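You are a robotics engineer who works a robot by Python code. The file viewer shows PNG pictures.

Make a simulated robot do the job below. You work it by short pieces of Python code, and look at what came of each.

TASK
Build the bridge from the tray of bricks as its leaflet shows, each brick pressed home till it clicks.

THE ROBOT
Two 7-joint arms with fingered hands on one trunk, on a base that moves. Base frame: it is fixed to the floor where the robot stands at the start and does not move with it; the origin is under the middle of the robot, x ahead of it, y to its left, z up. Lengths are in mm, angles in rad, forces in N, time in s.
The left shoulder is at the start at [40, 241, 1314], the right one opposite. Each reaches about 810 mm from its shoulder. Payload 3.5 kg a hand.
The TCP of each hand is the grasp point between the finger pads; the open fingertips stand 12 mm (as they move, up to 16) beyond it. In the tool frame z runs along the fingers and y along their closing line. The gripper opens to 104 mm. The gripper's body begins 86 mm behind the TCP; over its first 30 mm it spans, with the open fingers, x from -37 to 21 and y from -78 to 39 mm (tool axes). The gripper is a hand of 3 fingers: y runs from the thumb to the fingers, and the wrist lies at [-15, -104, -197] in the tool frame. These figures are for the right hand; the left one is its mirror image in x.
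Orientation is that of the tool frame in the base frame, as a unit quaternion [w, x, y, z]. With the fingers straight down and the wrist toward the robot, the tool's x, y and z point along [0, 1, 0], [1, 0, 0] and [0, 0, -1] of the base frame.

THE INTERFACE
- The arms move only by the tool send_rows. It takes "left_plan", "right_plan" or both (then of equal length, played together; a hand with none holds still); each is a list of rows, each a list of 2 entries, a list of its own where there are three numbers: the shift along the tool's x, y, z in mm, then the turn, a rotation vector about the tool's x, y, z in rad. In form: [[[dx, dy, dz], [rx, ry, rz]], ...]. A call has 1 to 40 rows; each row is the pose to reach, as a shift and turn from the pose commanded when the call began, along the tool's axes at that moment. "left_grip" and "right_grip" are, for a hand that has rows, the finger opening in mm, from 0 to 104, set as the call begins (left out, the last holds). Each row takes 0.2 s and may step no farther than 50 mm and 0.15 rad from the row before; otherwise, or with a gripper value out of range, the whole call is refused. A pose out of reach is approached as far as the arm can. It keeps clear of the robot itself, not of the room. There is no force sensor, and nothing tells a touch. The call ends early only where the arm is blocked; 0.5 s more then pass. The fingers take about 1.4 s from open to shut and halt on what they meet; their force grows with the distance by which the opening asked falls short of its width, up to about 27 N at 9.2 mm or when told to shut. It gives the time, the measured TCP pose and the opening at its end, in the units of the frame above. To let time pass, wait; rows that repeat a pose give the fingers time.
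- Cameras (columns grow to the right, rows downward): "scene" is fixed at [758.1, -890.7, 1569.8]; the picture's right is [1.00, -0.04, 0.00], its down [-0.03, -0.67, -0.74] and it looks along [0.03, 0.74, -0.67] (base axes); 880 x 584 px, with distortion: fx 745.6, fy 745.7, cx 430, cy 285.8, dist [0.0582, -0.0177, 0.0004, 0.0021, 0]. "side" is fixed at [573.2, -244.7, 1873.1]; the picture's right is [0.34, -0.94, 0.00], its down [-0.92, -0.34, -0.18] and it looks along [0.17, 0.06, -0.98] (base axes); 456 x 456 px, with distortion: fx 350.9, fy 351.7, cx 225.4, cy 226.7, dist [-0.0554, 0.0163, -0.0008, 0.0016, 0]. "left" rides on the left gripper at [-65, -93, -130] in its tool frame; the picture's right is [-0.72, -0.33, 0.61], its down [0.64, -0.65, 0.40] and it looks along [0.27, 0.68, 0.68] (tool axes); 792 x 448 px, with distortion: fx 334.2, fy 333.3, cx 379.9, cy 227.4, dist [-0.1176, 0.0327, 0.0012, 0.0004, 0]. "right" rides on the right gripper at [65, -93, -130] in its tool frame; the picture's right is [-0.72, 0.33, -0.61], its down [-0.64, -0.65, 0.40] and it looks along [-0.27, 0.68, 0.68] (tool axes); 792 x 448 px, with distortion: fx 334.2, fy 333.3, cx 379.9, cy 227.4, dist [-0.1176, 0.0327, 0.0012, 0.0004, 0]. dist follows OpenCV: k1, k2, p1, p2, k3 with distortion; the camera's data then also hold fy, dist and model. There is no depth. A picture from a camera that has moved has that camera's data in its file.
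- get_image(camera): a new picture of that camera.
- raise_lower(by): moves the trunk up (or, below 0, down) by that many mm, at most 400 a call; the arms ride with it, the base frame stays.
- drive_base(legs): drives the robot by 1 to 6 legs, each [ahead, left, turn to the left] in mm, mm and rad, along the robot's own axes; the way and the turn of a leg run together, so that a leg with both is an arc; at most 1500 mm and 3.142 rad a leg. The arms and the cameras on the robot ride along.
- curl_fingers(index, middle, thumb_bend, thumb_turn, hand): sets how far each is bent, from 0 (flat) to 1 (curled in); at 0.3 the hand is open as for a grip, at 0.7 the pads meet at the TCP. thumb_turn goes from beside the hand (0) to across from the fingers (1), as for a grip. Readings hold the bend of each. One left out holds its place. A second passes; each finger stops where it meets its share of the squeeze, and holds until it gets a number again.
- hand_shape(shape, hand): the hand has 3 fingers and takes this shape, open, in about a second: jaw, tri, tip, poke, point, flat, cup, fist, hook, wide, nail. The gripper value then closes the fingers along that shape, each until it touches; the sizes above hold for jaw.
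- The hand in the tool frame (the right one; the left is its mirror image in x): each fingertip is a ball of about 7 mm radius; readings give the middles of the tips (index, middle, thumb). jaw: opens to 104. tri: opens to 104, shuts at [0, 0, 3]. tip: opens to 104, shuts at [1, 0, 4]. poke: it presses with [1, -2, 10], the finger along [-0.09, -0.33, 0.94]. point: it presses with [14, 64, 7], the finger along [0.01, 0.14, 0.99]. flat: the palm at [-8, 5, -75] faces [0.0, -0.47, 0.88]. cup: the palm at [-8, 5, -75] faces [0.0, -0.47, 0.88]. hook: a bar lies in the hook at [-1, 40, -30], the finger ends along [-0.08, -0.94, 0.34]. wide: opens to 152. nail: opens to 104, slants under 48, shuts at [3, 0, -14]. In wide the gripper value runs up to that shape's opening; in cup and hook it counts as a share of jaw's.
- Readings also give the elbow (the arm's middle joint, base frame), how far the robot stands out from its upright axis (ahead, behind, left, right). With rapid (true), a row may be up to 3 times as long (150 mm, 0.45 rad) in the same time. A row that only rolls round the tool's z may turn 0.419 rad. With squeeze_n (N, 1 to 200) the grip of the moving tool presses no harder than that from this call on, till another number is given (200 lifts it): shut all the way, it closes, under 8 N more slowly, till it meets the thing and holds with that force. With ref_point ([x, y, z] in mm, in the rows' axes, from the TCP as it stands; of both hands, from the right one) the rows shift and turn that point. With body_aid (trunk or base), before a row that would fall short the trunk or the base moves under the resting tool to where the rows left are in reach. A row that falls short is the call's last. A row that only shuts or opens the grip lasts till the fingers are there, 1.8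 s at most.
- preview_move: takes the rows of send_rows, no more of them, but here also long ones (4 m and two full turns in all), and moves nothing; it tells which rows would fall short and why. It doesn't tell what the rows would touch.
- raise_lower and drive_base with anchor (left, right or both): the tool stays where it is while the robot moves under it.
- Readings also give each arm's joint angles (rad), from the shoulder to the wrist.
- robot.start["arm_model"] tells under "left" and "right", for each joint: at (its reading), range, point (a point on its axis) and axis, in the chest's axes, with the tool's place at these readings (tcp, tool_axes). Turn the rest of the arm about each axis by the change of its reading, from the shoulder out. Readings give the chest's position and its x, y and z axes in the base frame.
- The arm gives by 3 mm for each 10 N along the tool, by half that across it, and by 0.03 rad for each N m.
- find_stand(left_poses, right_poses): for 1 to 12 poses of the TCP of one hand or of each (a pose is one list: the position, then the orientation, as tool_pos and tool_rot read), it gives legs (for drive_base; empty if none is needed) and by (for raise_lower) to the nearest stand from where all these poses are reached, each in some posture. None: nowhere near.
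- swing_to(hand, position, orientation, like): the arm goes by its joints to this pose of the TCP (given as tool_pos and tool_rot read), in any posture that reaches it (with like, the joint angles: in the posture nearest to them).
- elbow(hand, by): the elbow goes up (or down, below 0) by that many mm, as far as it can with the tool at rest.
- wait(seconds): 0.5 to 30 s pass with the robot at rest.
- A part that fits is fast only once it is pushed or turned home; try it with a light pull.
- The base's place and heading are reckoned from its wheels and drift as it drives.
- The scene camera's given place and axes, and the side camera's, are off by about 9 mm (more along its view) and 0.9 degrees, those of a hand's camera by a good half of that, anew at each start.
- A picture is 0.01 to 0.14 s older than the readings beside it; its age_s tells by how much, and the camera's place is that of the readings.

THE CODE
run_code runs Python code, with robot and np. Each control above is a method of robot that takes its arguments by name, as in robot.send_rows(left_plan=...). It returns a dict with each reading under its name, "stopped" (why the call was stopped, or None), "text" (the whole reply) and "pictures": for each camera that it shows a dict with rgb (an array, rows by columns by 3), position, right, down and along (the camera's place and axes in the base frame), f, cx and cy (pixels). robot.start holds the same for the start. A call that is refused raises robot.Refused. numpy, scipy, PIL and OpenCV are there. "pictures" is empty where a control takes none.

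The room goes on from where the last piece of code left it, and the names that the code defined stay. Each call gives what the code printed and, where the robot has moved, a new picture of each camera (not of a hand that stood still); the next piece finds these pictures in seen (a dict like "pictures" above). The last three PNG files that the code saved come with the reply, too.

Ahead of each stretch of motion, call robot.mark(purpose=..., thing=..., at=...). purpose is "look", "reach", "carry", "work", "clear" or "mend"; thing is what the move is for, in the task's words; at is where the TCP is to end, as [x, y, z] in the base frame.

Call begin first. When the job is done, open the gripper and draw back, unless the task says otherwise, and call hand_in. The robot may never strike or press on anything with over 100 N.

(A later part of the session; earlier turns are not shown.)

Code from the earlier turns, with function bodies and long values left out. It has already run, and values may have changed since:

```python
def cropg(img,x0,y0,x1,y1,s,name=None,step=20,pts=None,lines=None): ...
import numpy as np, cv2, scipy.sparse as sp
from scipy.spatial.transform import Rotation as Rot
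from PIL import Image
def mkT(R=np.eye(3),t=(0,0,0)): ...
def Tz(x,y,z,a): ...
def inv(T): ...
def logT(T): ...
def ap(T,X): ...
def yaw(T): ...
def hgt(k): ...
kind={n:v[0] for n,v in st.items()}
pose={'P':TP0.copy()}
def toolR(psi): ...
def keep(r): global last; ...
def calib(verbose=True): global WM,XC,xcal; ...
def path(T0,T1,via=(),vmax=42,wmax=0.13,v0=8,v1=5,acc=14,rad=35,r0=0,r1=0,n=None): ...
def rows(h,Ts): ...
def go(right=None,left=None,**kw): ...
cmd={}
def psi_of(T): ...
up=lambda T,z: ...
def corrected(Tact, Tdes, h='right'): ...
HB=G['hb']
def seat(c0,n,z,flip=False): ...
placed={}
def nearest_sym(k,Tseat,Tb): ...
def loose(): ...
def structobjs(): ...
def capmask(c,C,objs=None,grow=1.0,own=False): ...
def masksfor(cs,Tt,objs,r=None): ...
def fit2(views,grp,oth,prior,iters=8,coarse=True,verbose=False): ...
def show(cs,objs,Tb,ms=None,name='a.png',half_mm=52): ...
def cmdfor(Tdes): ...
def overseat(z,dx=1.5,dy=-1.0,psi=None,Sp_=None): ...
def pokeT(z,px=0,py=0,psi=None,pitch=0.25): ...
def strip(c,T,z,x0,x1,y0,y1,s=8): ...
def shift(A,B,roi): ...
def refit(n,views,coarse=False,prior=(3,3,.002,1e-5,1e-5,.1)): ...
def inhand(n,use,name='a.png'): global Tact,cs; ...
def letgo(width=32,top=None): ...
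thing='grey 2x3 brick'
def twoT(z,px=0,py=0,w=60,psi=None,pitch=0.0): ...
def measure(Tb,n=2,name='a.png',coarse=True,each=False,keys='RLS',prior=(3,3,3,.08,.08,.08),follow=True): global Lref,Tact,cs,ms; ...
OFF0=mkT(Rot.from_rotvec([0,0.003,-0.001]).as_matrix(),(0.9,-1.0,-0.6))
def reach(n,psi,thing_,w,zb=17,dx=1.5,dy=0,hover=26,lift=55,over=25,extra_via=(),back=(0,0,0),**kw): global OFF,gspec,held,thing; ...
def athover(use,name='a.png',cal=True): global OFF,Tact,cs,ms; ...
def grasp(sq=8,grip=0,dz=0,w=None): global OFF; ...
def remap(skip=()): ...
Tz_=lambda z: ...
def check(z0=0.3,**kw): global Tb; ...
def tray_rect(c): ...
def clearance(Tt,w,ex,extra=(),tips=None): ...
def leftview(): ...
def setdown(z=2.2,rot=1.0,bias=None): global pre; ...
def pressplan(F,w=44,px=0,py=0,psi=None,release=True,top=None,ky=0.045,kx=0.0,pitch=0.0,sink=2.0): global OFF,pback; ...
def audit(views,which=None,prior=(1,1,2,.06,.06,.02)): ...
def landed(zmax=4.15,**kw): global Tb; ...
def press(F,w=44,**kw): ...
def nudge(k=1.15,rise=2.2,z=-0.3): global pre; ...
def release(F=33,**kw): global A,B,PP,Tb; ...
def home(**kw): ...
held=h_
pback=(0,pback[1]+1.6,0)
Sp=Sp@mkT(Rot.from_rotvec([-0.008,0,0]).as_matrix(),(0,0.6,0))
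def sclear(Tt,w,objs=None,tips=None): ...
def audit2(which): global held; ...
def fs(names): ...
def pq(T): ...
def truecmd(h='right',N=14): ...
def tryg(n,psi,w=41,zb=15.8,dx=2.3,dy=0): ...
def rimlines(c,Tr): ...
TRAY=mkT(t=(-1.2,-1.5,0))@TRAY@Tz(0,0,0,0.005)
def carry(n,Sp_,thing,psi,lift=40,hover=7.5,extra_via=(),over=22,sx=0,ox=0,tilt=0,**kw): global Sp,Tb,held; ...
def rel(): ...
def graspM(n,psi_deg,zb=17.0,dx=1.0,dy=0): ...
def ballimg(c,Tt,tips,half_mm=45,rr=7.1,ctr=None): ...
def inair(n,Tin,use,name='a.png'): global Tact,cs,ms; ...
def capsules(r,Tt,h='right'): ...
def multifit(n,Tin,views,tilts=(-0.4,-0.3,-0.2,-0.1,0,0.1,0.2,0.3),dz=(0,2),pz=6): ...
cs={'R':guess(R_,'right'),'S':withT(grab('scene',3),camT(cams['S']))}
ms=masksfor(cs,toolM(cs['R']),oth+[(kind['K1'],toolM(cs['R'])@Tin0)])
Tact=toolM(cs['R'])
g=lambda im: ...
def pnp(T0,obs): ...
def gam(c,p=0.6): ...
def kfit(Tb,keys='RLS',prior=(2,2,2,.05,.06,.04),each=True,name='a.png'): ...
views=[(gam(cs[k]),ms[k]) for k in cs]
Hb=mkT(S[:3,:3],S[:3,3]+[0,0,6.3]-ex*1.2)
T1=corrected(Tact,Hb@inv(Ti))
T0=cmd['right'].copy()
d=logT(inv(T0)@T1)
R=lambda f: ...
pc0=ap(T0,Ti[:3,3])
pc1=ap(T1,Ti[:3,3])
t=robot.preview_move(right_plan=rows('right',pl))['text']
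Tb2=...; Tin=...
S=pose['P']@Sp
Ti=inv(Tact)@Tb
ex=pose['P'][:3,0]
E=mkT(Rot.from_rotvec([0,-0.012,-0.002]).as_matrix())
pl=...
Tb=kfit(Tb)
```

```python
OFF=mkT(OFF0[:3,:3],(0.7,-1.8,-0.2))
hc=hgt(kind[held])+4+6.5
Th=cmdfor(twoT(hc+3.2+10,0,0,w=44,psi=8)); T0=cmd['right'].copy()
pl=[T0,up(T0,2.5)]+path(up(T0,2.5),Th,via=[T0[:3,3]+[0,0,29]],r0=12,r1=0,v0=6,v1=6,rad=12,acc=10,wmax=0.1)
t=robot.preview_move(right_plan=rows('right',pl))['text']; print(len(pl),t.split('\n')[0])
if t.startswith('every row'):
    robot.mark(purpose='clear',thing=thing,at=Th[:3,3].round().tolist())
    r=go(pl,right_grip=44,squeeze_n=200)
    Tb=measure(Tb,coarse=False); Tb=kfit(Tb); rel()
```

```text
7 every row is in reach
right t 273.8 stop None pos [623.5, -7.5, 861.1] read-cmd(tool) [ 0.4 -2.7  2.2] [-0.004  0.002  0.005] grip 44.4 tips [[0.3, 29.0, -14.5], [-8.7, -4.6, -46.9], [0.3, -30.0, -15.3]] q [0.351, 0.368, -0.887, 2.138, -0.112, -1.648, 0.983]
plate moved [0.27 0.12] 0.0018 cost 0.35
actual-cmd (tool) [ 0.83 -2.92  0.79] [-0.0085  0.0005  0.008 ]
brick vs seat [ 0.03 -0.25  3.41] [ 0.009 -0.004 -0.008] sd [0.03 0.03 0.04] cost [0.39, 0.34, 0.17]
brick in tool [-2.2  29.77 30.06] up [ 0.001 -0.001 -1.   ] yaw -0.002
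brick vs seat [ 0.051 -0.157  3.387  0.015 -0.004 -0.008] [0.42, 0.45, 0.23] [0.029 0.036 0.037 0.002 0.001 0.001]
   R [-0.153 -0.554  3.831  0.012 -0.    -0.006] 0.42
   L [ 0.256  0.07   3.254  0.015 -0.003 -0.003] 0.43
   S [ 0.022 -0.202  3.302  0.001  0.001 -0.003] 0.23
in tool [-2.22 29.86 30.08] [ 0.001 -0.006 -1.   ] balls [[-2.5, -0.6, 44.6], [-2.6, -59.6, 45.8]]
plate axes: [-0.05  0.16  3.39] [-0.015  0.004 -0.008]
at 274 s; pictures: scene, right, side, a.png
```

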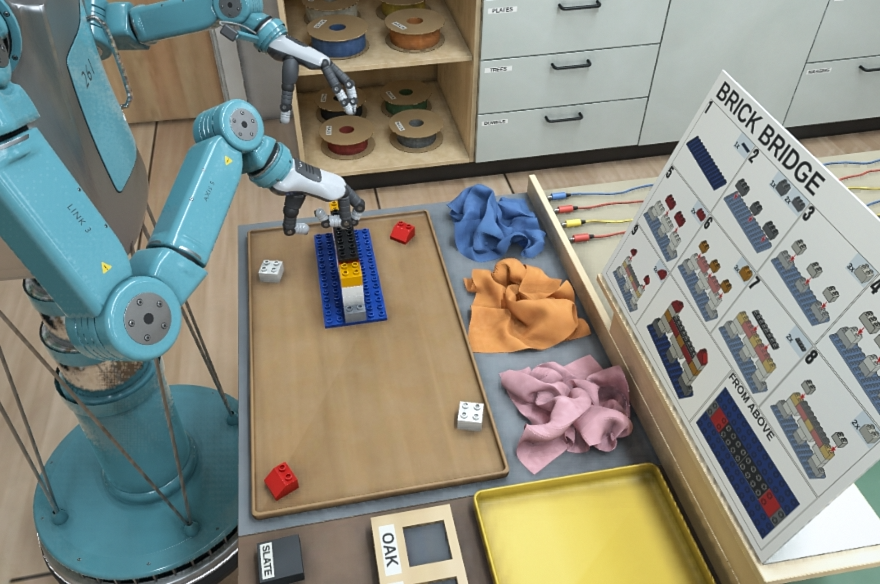

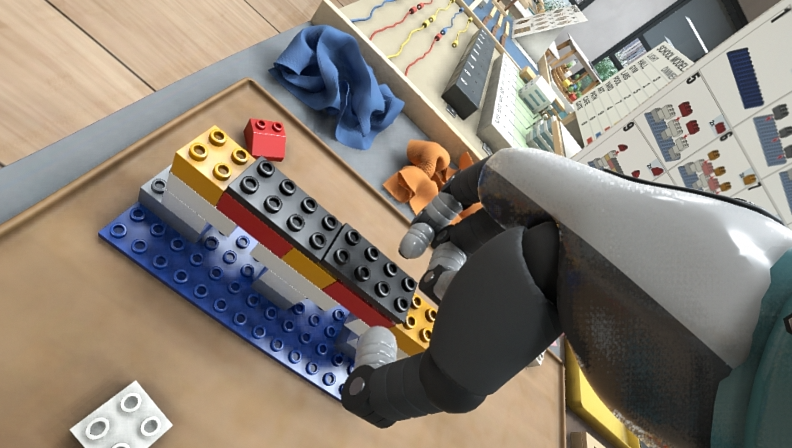

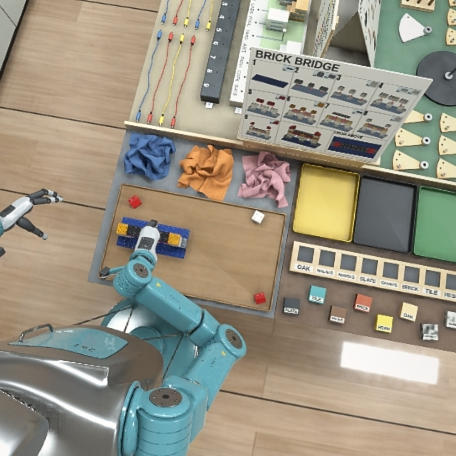

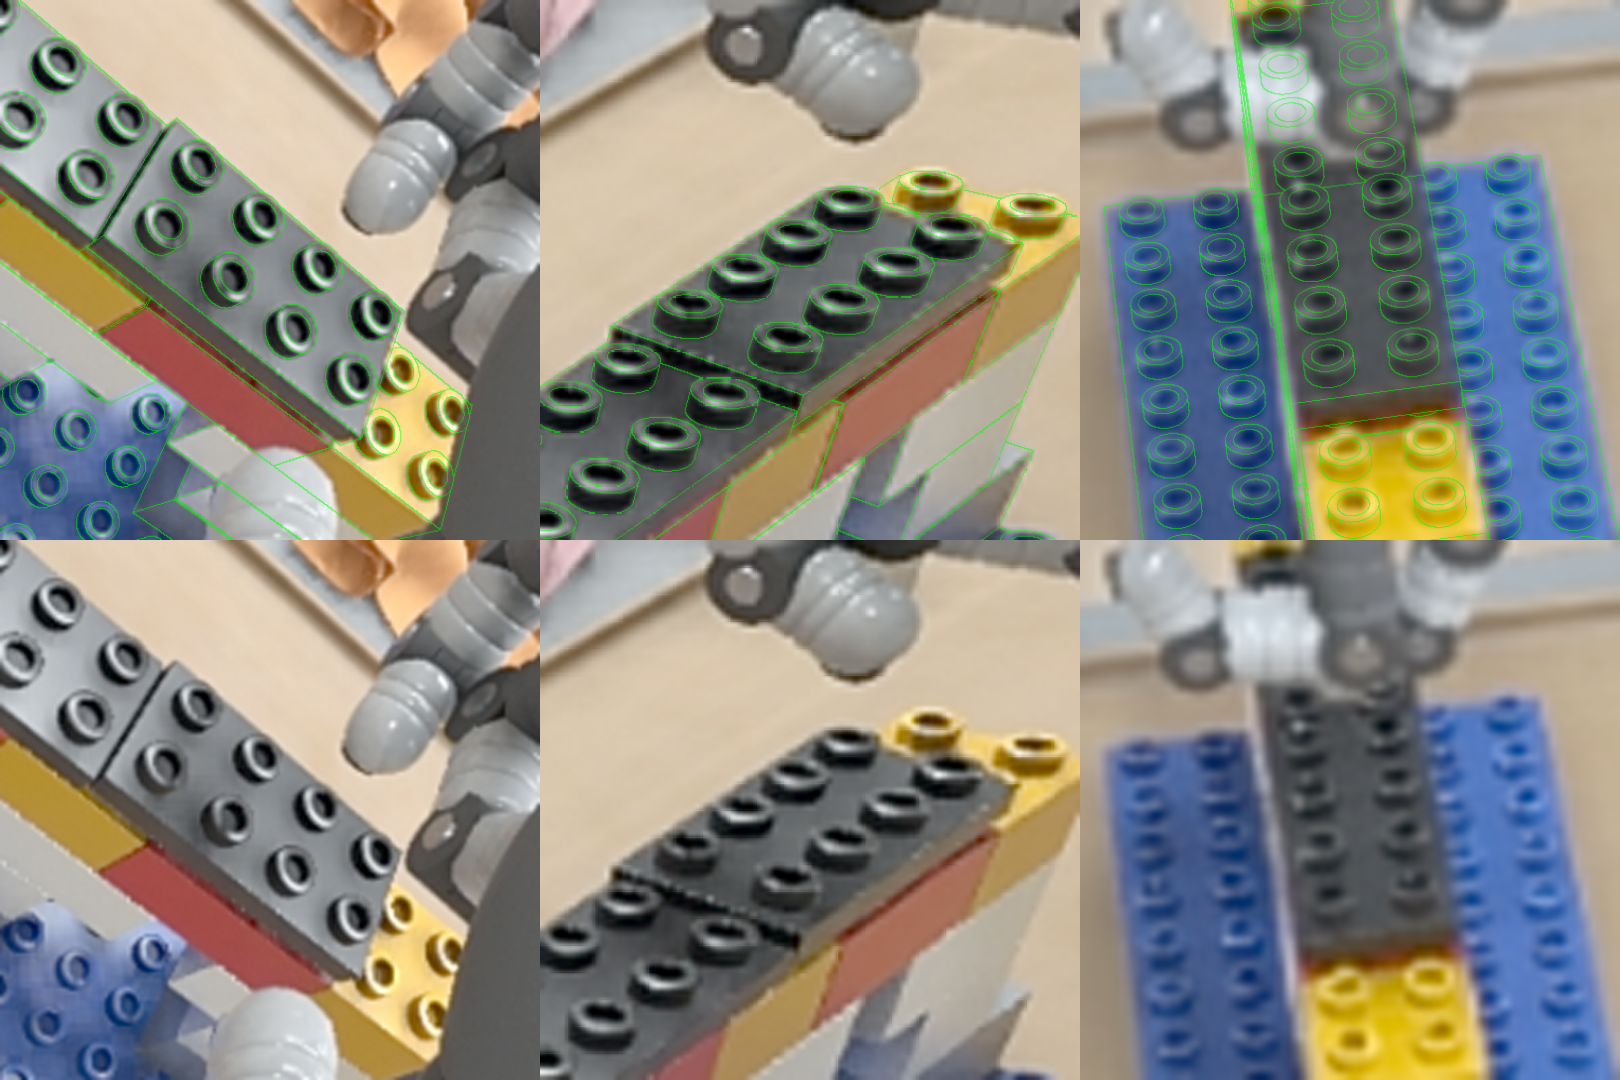

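```python
OFF=mkT(OFF0[:3,:3],(0.9,-2.3,0))
PP=dict(F=56,px=-0.3,py=-1.7)
A,B=pressplan(release=False,**PP)
keep(robot.hand_shape(shape='jaw',hand='right'))
Ta=A[-1]; T0=cmd['right'].copy()
pl=[mkT(Ta[:3,:3],T0[:3,3]+(Ta[:3,3]-T0[:3,3])*f) for f in (0.15,0.35,0.55,0.8,1.0)]
r=go(pl+B,right_grip=44,squeeze_n=200)
check(); Tb=kfit(Tb,prior=(.3,.3,2,.06,.06,.008))
```

```text
right t 277.3 stop None pos [625.6, -6.3, 846.2] read-cmd(tool) [  1.5  -0.  -15.2] [-0.047  0.004  0.007] grip 43.5 tips [[5.2, 26.9, 4.3], [-10.9, 27.0, 2.9], [0.1, -29.9, 2.8]] q [0.318, 0.38, -0.902, 2.094, -0.173, -1.552, 1.009]
plate moved [-0.13 -0.28] -0.0001 cost 0.38
actual-cmd (tool) [  0.42   0.14 -15.06] [-0.0497  0.0031  0.0083]
brick vs seat [ 0.05 -0.14 -0.06] [-0.013 -0.004 -0.005] sd [0.05 0.06 0.05] cost [0.32, 0.25, 0.19]
brick in tool [-1.83 26.87 18.11] up [ 0.004  0.062 -0.998] yaw -0.004
balls in plate axes [[7.0, 0.8, 13.8], [-9.1, 0.8, 15.2]]
brick vs seat [ 0.083 -0.109 -0.033 -0.009 -0.005 -0.005] [0.36, 0.32, 0.24] [0.053 0.058 0.055 0.002 0.002 0.002]
   R [ 0.132 -0.049 -0.102 -0.007 -0.008 -0.007] 0.35
   L [ 1.012  0.318 -0.495 -0.011 -0.006 -0.003] 0.32
   S [ 0.166  0.004 -0.231 -0.018  0.004 -0.002] 0.23
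in tool [-1.87 26.9  18.09] [ 0.006  0.058 -0.998] balls [[-7.0, -0.8, 13.8], [-2.1, -57.6, 12.0]]
at 277 s; pictures: scene, right, side, a.png
```

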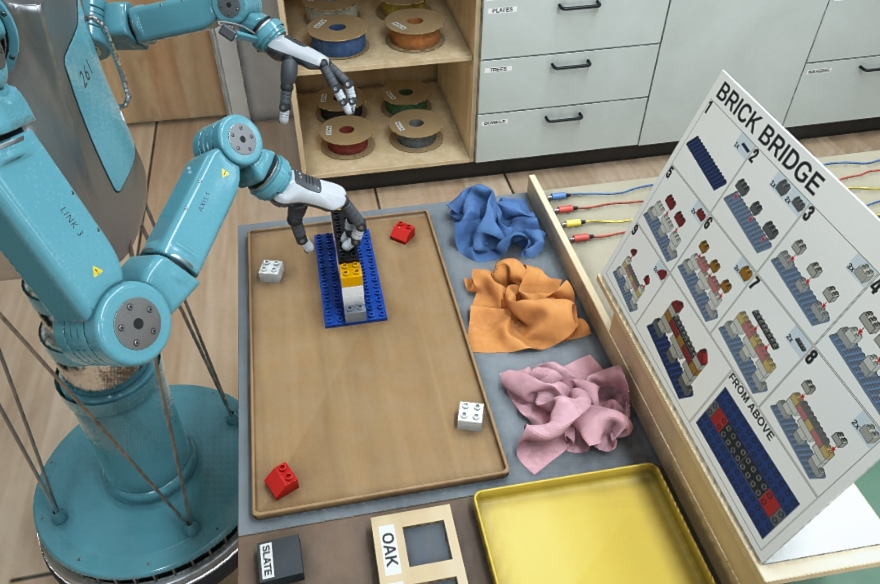

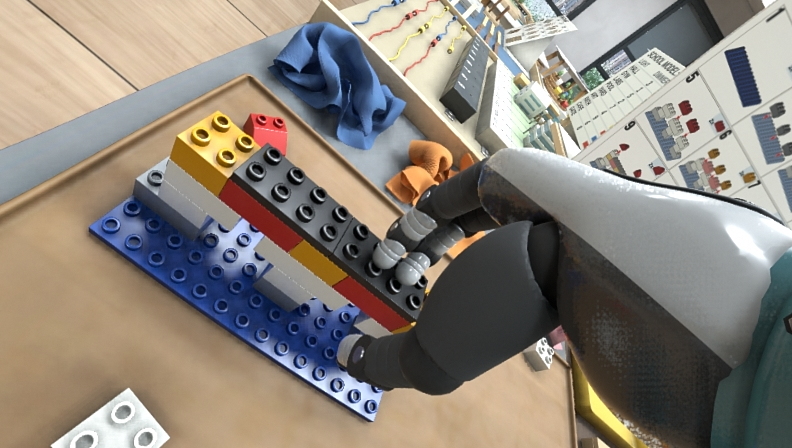

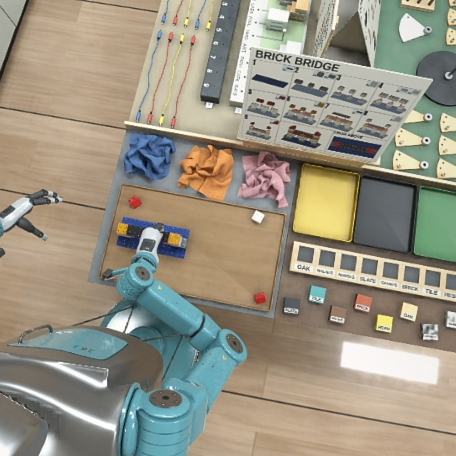

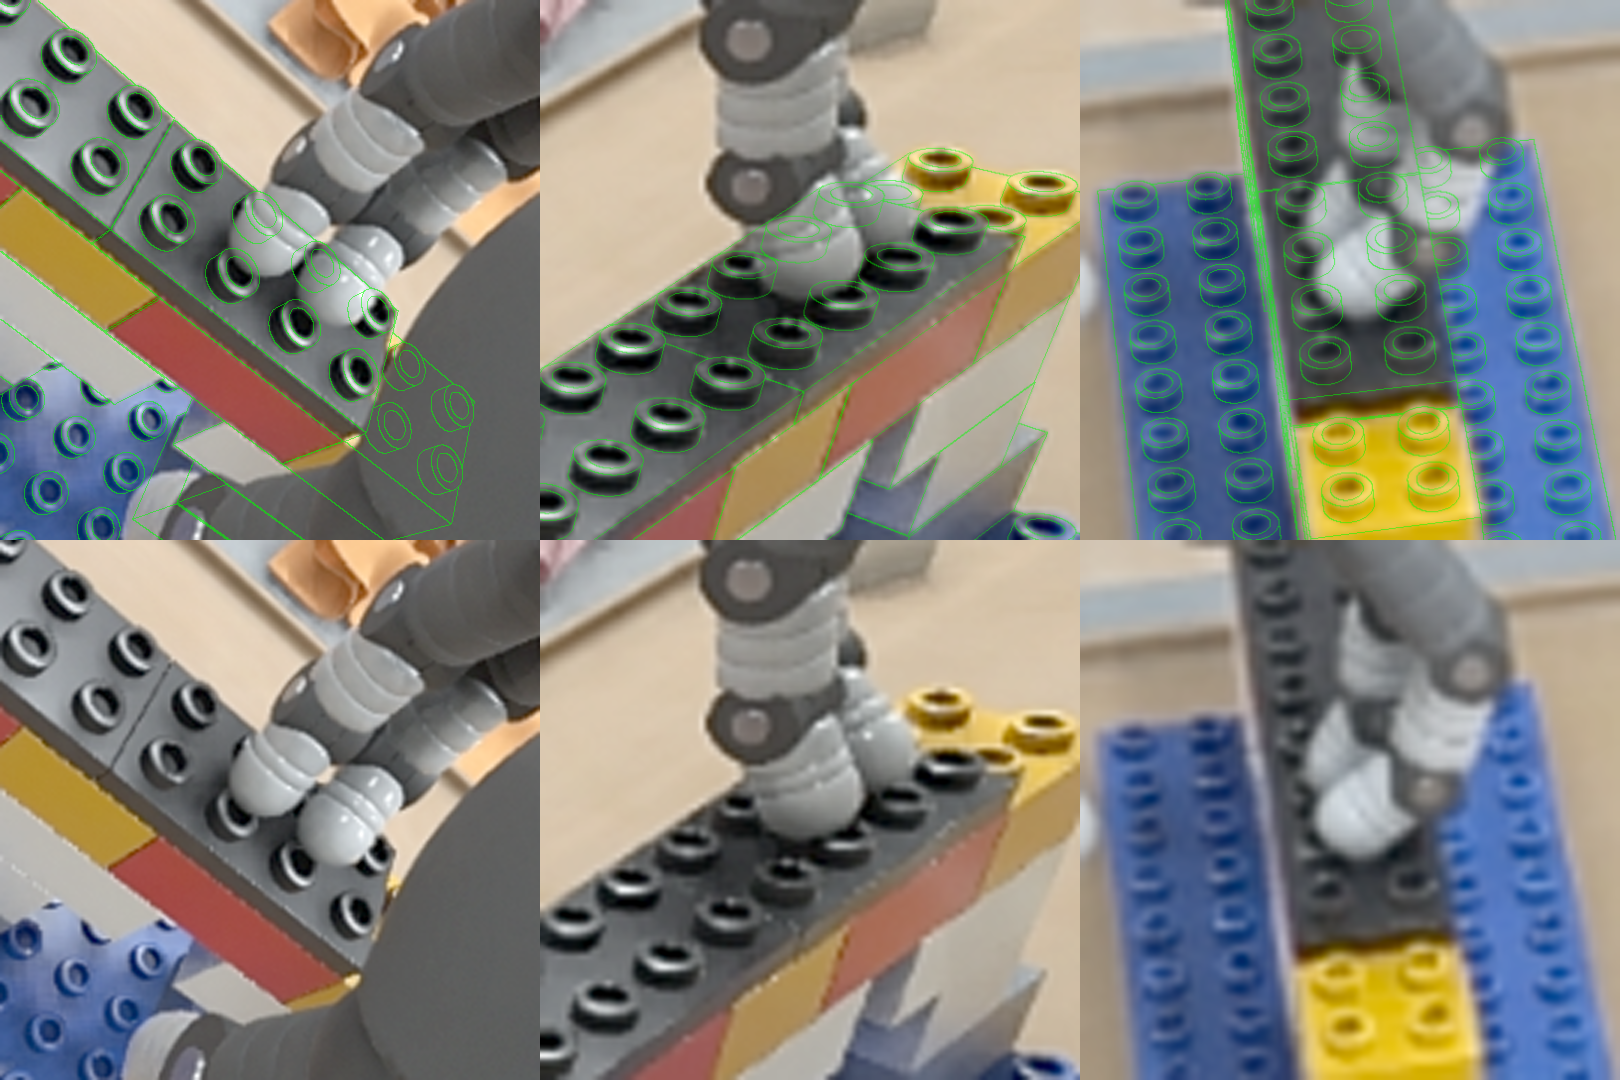

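```python
audit2(['K1','Y1'])
for psi,dy in ((-8,0),(-8,3),(82,0)): tryg('W1',psi,w=42,dy=dy)
print(np.degrees(yaw(pose['W1'])), ap(inv(TRAY),pose['W1'][:3,3]))
for psi,dy in ((-8,0),(82,0)): print(sclear(graspM('W1',psi,15.8,2,dy),42))
c=cs['R']; L=rimlines(c,TRAY); cS=cs['S']
im=cropg(cS['rgb'],230,200,440,340,7,step=0,lines=rimlines(cS,TRAY)); Image.fromarray(im).save('b.png')
```

```text
K1 xyz [-0.    0.08  0.  ] rot [ 0.008 -0.     0.   ] sd [0.028 0.001 0.001] [0.45, 0.31, 0.29]
  Y1 xyz [-0.01 -0.    0.04] rot [-0.003 -0.     0.002] sd [0.034 0.002 0.002] [0.69, 0.52]
W1 -9.0 dy 0 {'t-rim': -0.8} ik 0.0 0.37 5 up 0.0 0.11 5
W1 -9.0 dy 3 {'t-rim': 1.5} ik 0.0 0.37 5 up 0.0 0.12 5
W1 81.0 dy 0 {} ik 0.0 0.61 3 up 0.0 0.39 3
81.2897180488344 [-122.19011374  157.37288901   -0.07160796]
{'2-V4': 52.7, '2-R1': 52.8, '2-K1': 52.9, '2-W5': 53.3}
{'5-V2': 74.4, '5-W4': 74.4, '5-R1': 74.5, '5-Y1': 74.5}
at 277 s; pictures: b.png
```

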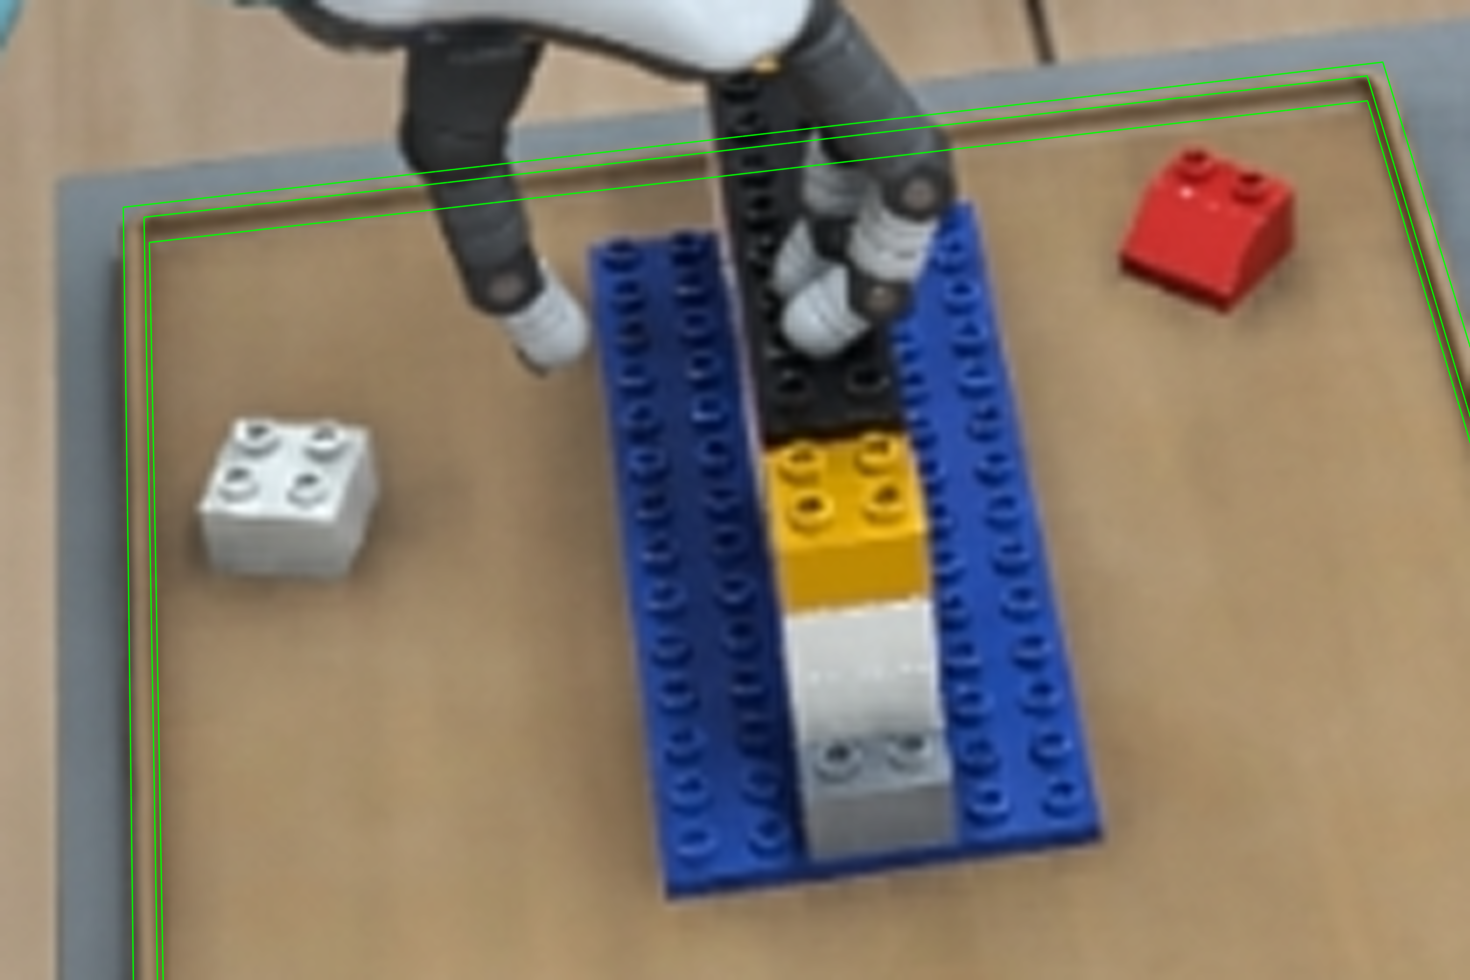

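```python
r=reach('W1',81,'white 2x2 brick',42,zb=15.8,dx=2.0,dy=0,back=np.array(pback)*1.5,lift=48,over=62)
if r: athover(['W1','P'])
```

```text
13 every row is in reach
right t 280.6 stop None pos [521.3, 31.2, 786.3] read-cmd(tool) [ 0.2 -1.6  0.7] [ 0.003 -0.002 -0.001] grip 41.5 tips [[5.4, 28.1, 5.5], [-11.0, 27.4, 3.8], [0.0, -29.0, 2.8]] q [0.52, 0.62, -1.25, 2.009, 0.553, -0.906, 0.052]
plate moved [0.36 0.05] 0.0003 0.34
{'S1': ([-0.5, 0.1], np.float64(0.001), [0.21])}
{'W1': ([0.0, 0.0], np.float64(0.004), [0.48, 0.38])}
actual-cmd [ 1.109 -3.111  1.496  0.002 -0.005 -0.003]
at 281 s; pictures: scene, right, side, a.png
```

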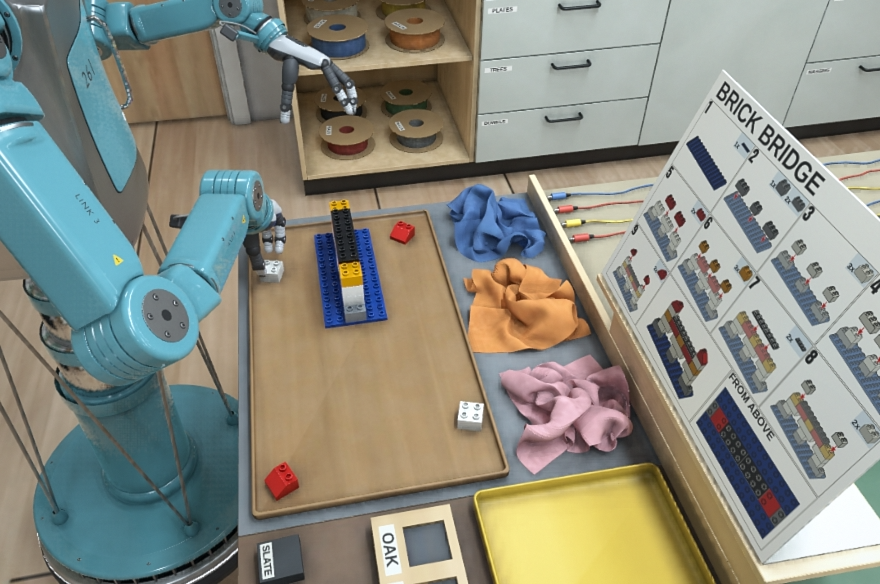

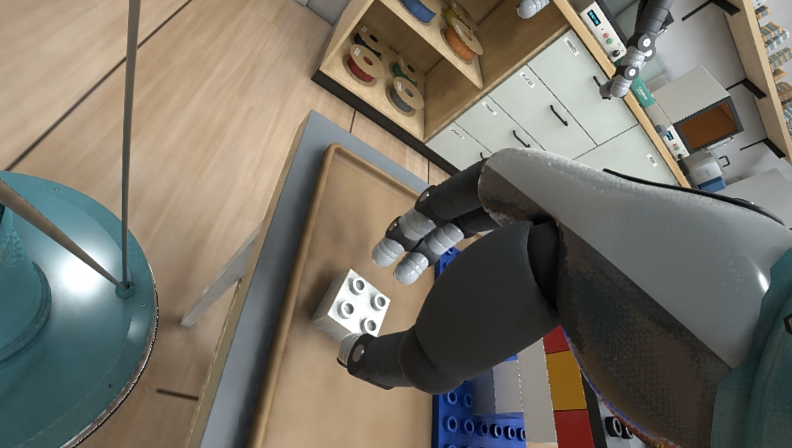

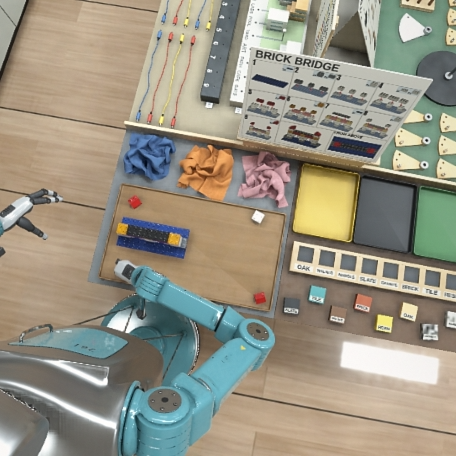

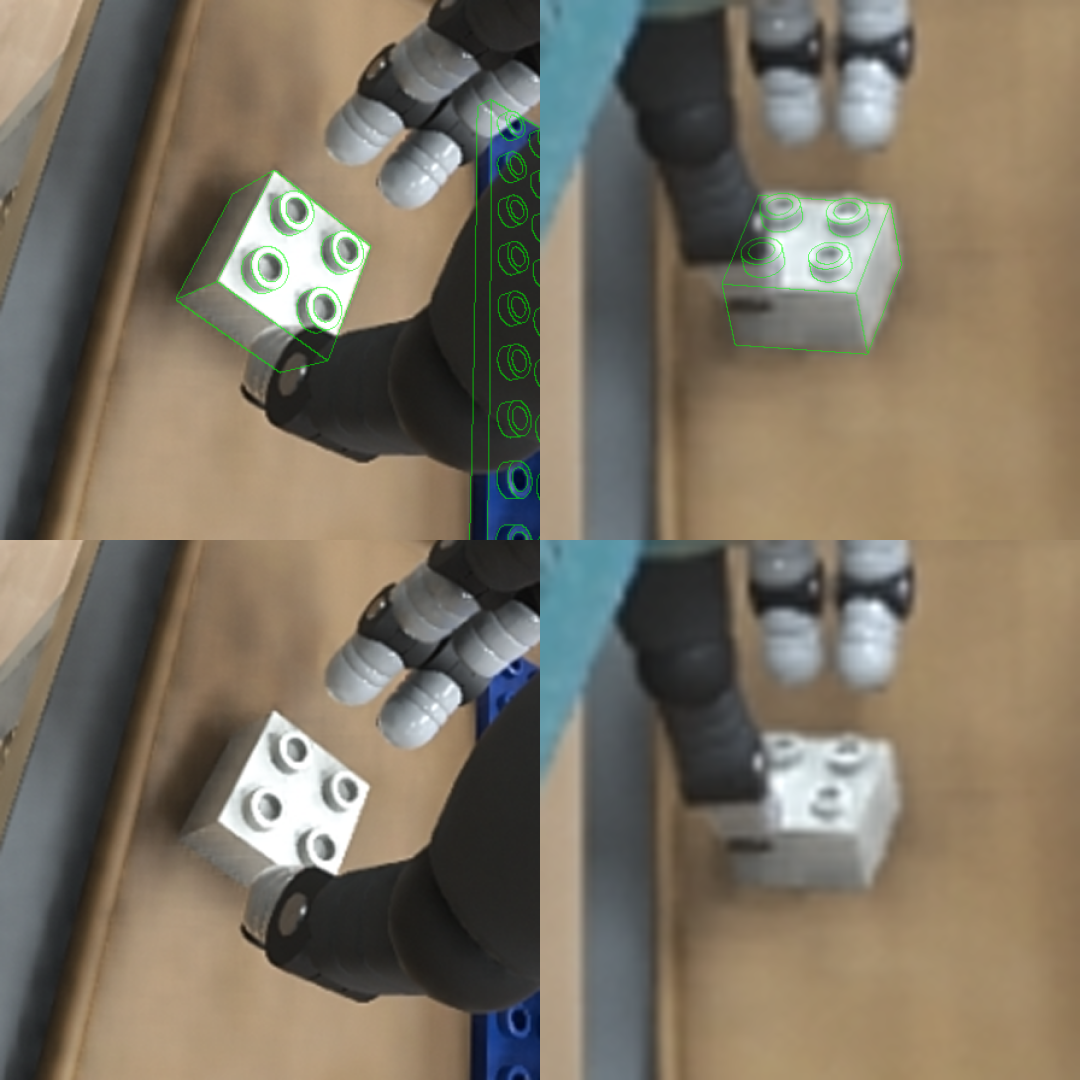

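```python
r=grasp(sq=200,grip=24)
Tb,Tin=inhand('W1',['P'])
```

```text
right t 281.5 stop None pos [521.9, 34.4, 763.0] read-cmd(tool) [ 0.4 -0.6 -0.5] [ 0.003 -0.002  0.004] grip 41.5 tips [[5.4, 28.1, 5.5], [-11.0, 27.4, 3.8], [0.0, -29.0, 2.8]] q [0.51, 0.593, -1.271, 1.918, 0.557, -0.84, 0.009]
right t 282.7 stop None pos [521.8, 34.3, 763.1] read-cmd(tool) [ 0.5 -0.7 -0.6] [ 0.003 -0.002  0.004] grip 28.0 tips [[5.2, 18.8, 4.2], [-11.1, 20.3, 2.8], [-0.4, -22.8, 3.4]] q [0.51, 0.593, -1.271, 1.92, 0.555, -0.84, 0.01]
actual-cmd [ 0.972 -1.433  0.138 -0.     0.002  0.004] brick moved [ 0.795 -0.734  0.853  0.012 -0.005  0.016]
brick in tool [-2.29 -0.88 15.71] up [-0.012 -0.004 -1.   ] yaw -0.022 [0.62, 0.42]
at 283 s; pictures: scene, right, side, a.png
```

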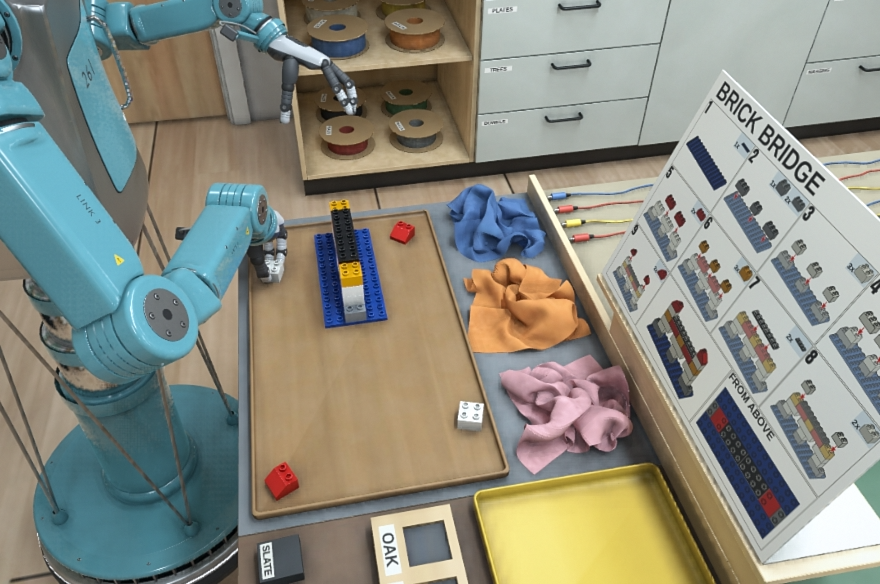

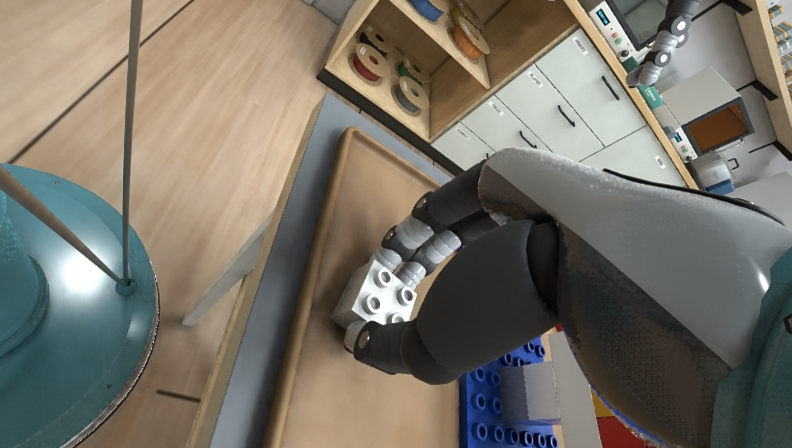

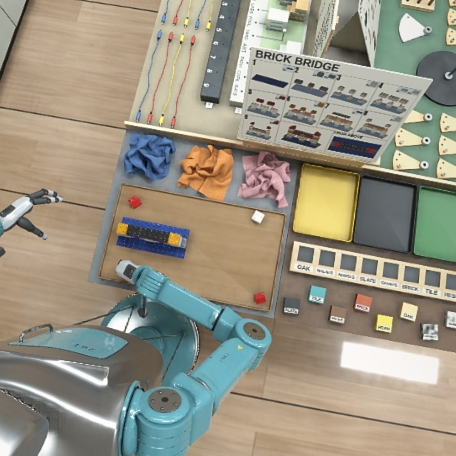

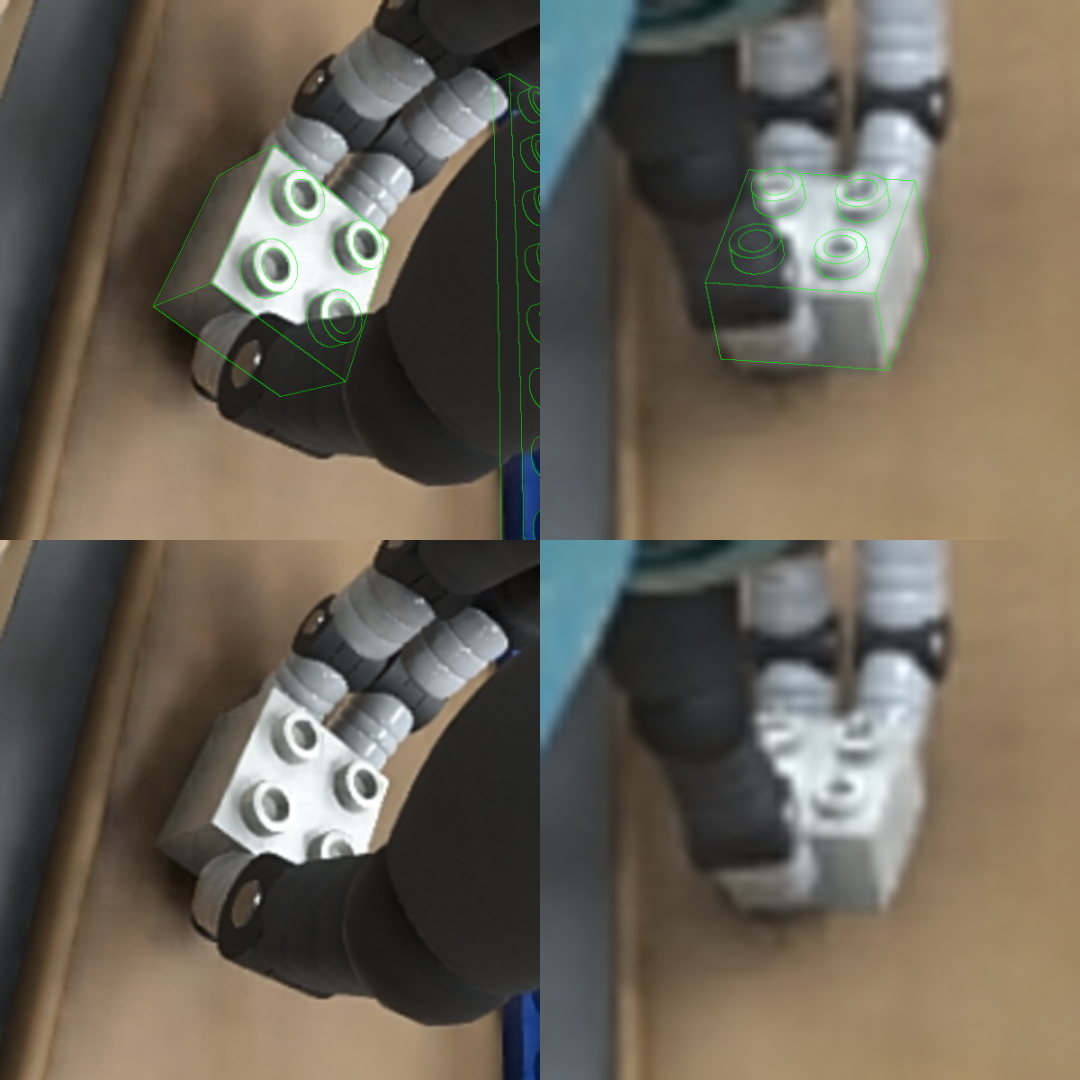

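```python
def boxclear(k,Tbr):
    hx,hy=k[0]*8,k[1]*8
    P_=np.array([[x,y,z] for x in np.linspace(-hx,hx,7) for y in np.linspace(-hy,hy,7) for z in (0,6) if z==0 or abs(x)==hx or abs(y)==hy])
    P_=ap(Tbr,P_); o=99
    for n,T in placed.items():
        q=ap(inv(pose['P']@T),P_); hw=np.array([kind[n][0]*8,kind[n][1]*8])
        o=min(o,np.linalg.norm(np.maximum(np.c_[np.abs(q[:,:2])-hw,q[:,2]-hgt(kind[n])],0),axis=1).min(),
              np.linalg.norm(np.maximum(np.c_[np.abs(q[:,:2])-hw+3.2,q[:,2]-hgt(kind[n])-4],0),axis=1).min())
    return round(o,1)
def dry(n,Sp_,psi,lift=40,hover=7.5,extra_via=(),over=22,sx=0,ox=0,w=28,**kw):
    Sl=nearest_sym(kind[n],pose['P']@Sp_,mkT(toolR(np.radians(psi)))@Tin); ex=pose['P'][:3,0]
    Hb=up(Sl,hover); Hb=mkT(Hb[:3,:3],Hb[:3,3]+ex*sx); T1=cmdfor(Hb@inv(Tin)); p0=cmd['right'][:3,3]
    pl=path(cmd['right'],T1,via=[p0+[0,0,lift],*extra_via,T1[:3,3]+[0,0,over]+ex*ox],r0=18,r1=kw.pop('r1',8),**kw)
    print('psi',np.degrees(psi_of(T1)).round(1),robot.preview_move(right_plan=rows('right',pl))['text'].split('\n')[0])
    for T in pl:
        Tm=inv(WM)@T@OFF; print(T[:3,3].round(0),np.degrees(psi_of(T)).round(0),'brick',boxclear(kind[n],Tm@Tin),'hand',min(sclear(Tm,w).values()))
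OFF=mkT(OFF0[:3,:3],(0.7,-1.6,-0.2))
sW1=seat(11,2,4*HB)@Tz(0,-0.1,0,0)
dry('W1',sW1,8,lift=88,hover=8.5,over=26,sx=3,ox=4,v1=3)
```

```text
psi 8.2 every row is in reach
[522.  35. 777.] 83.0 brick 86.3 hand 75.0
[522.  35. 803.] 77.0 brick 85.5 hand 72.0
[523.  35. 825.] 70.0 brick 84.2 hand 69.8
[529.  39. 842.] 62.0 brick 77.7 hand 65.0
[540.  47. 853.] 55.0 brick 65.6 hand 53.8
[553.  57. 858.] 48.0 brick 51.8 hand 41.1
[567.  66. 862.] 41.0 brick 38.7 hand 30.6
[580.  76. 865.] 33.0 brick 27.1 hand 22.0
[595.  86. 869.] 26.0 brick 18.1 hand 17.8
[611.  97. 873.] 19.0 brick 17.7 hand 21.5
[629. 110. 873.] 12.0 brick 18.5 hand 23.2
[637. 112. 860.] 8.0 brick 8.7 hand 12.6
[637. 111. 853.] 8.0 brick 3.6 hand 6.9
at 283 s; pictures: scene, side
```

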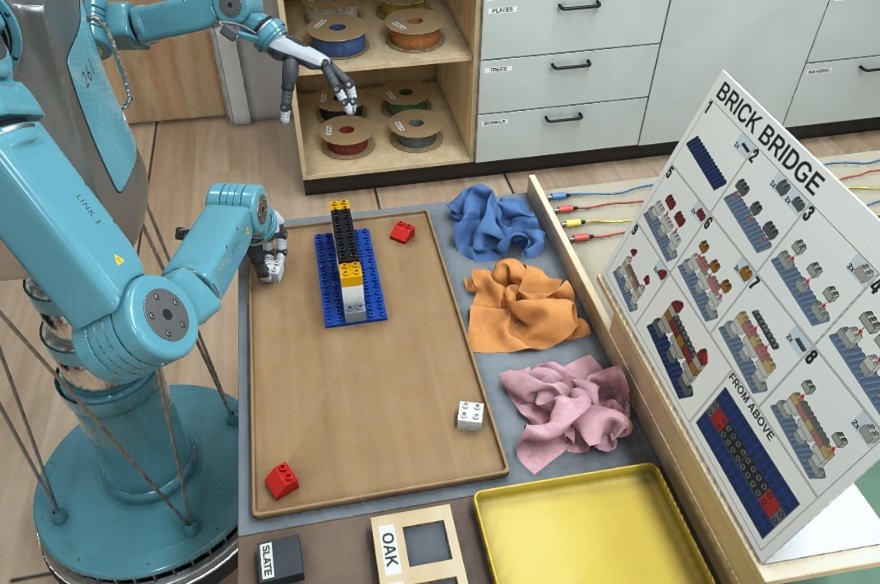

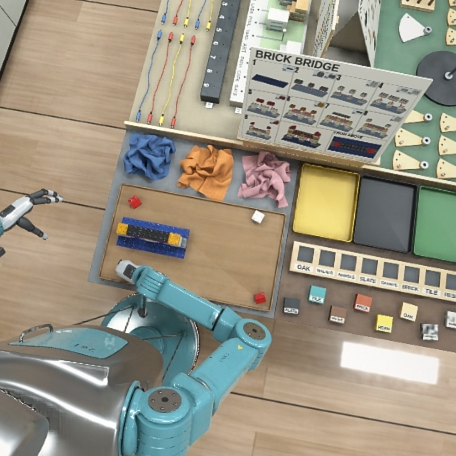

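```python
r=carry('W1',sW1,thing,8,lift=88,hover=8.5,over=26,sx=2.5,ox=4,v1=3,r1=14)
if r: Tb=measure(Tb,each=True); rel()
```

```text
psi 8.2 rows 13 every row is in reach
right t 285.8 stop None pos [636.3, 111.0, 852.7] read-cmd(tool) [ 0.4 -0.4  0.7] [-0.003 -0.001  0.002] grip 27.9 tips [[6.3, 18.4, 5.0], [-10.8, 19.1, 3.3], [0.0, -23.4, 3.6]] q [0.487, -0.003, -0.969, 1.719, -0.244, -1.632, 1.011]
plate moved [ 0.05 -0.05] -0.0005 cost 0.35
actual-cmd (tool) [ 0.02 -1.65  1.23] [-0.0051 -0.0045  0.0045]
brick vs seat [-0.87  1.47  6.94] [-0.026  0.008 -0.011] sd [0.1  0.08 0.08] cost [0.63, 0.75, 0.67]
brick in tool [-2.47 -1.65 15.87] up [ 0.006  0.008 -1.   ] yaw -0.016
   R [-0.646  1.383  6.64  -0.022  0.004 -0.012]
   L [-0.674  1.393  6.876 -0.027  0.014 -0.008]
   S [-0.335  1.629  7.141 -0.048  0.016 -0.024]
plate axes: [1.47 0.87 6.94] [ 0.008  0.026 -0.011]
at 286 s; pictures: scene, right, side, a.png
```

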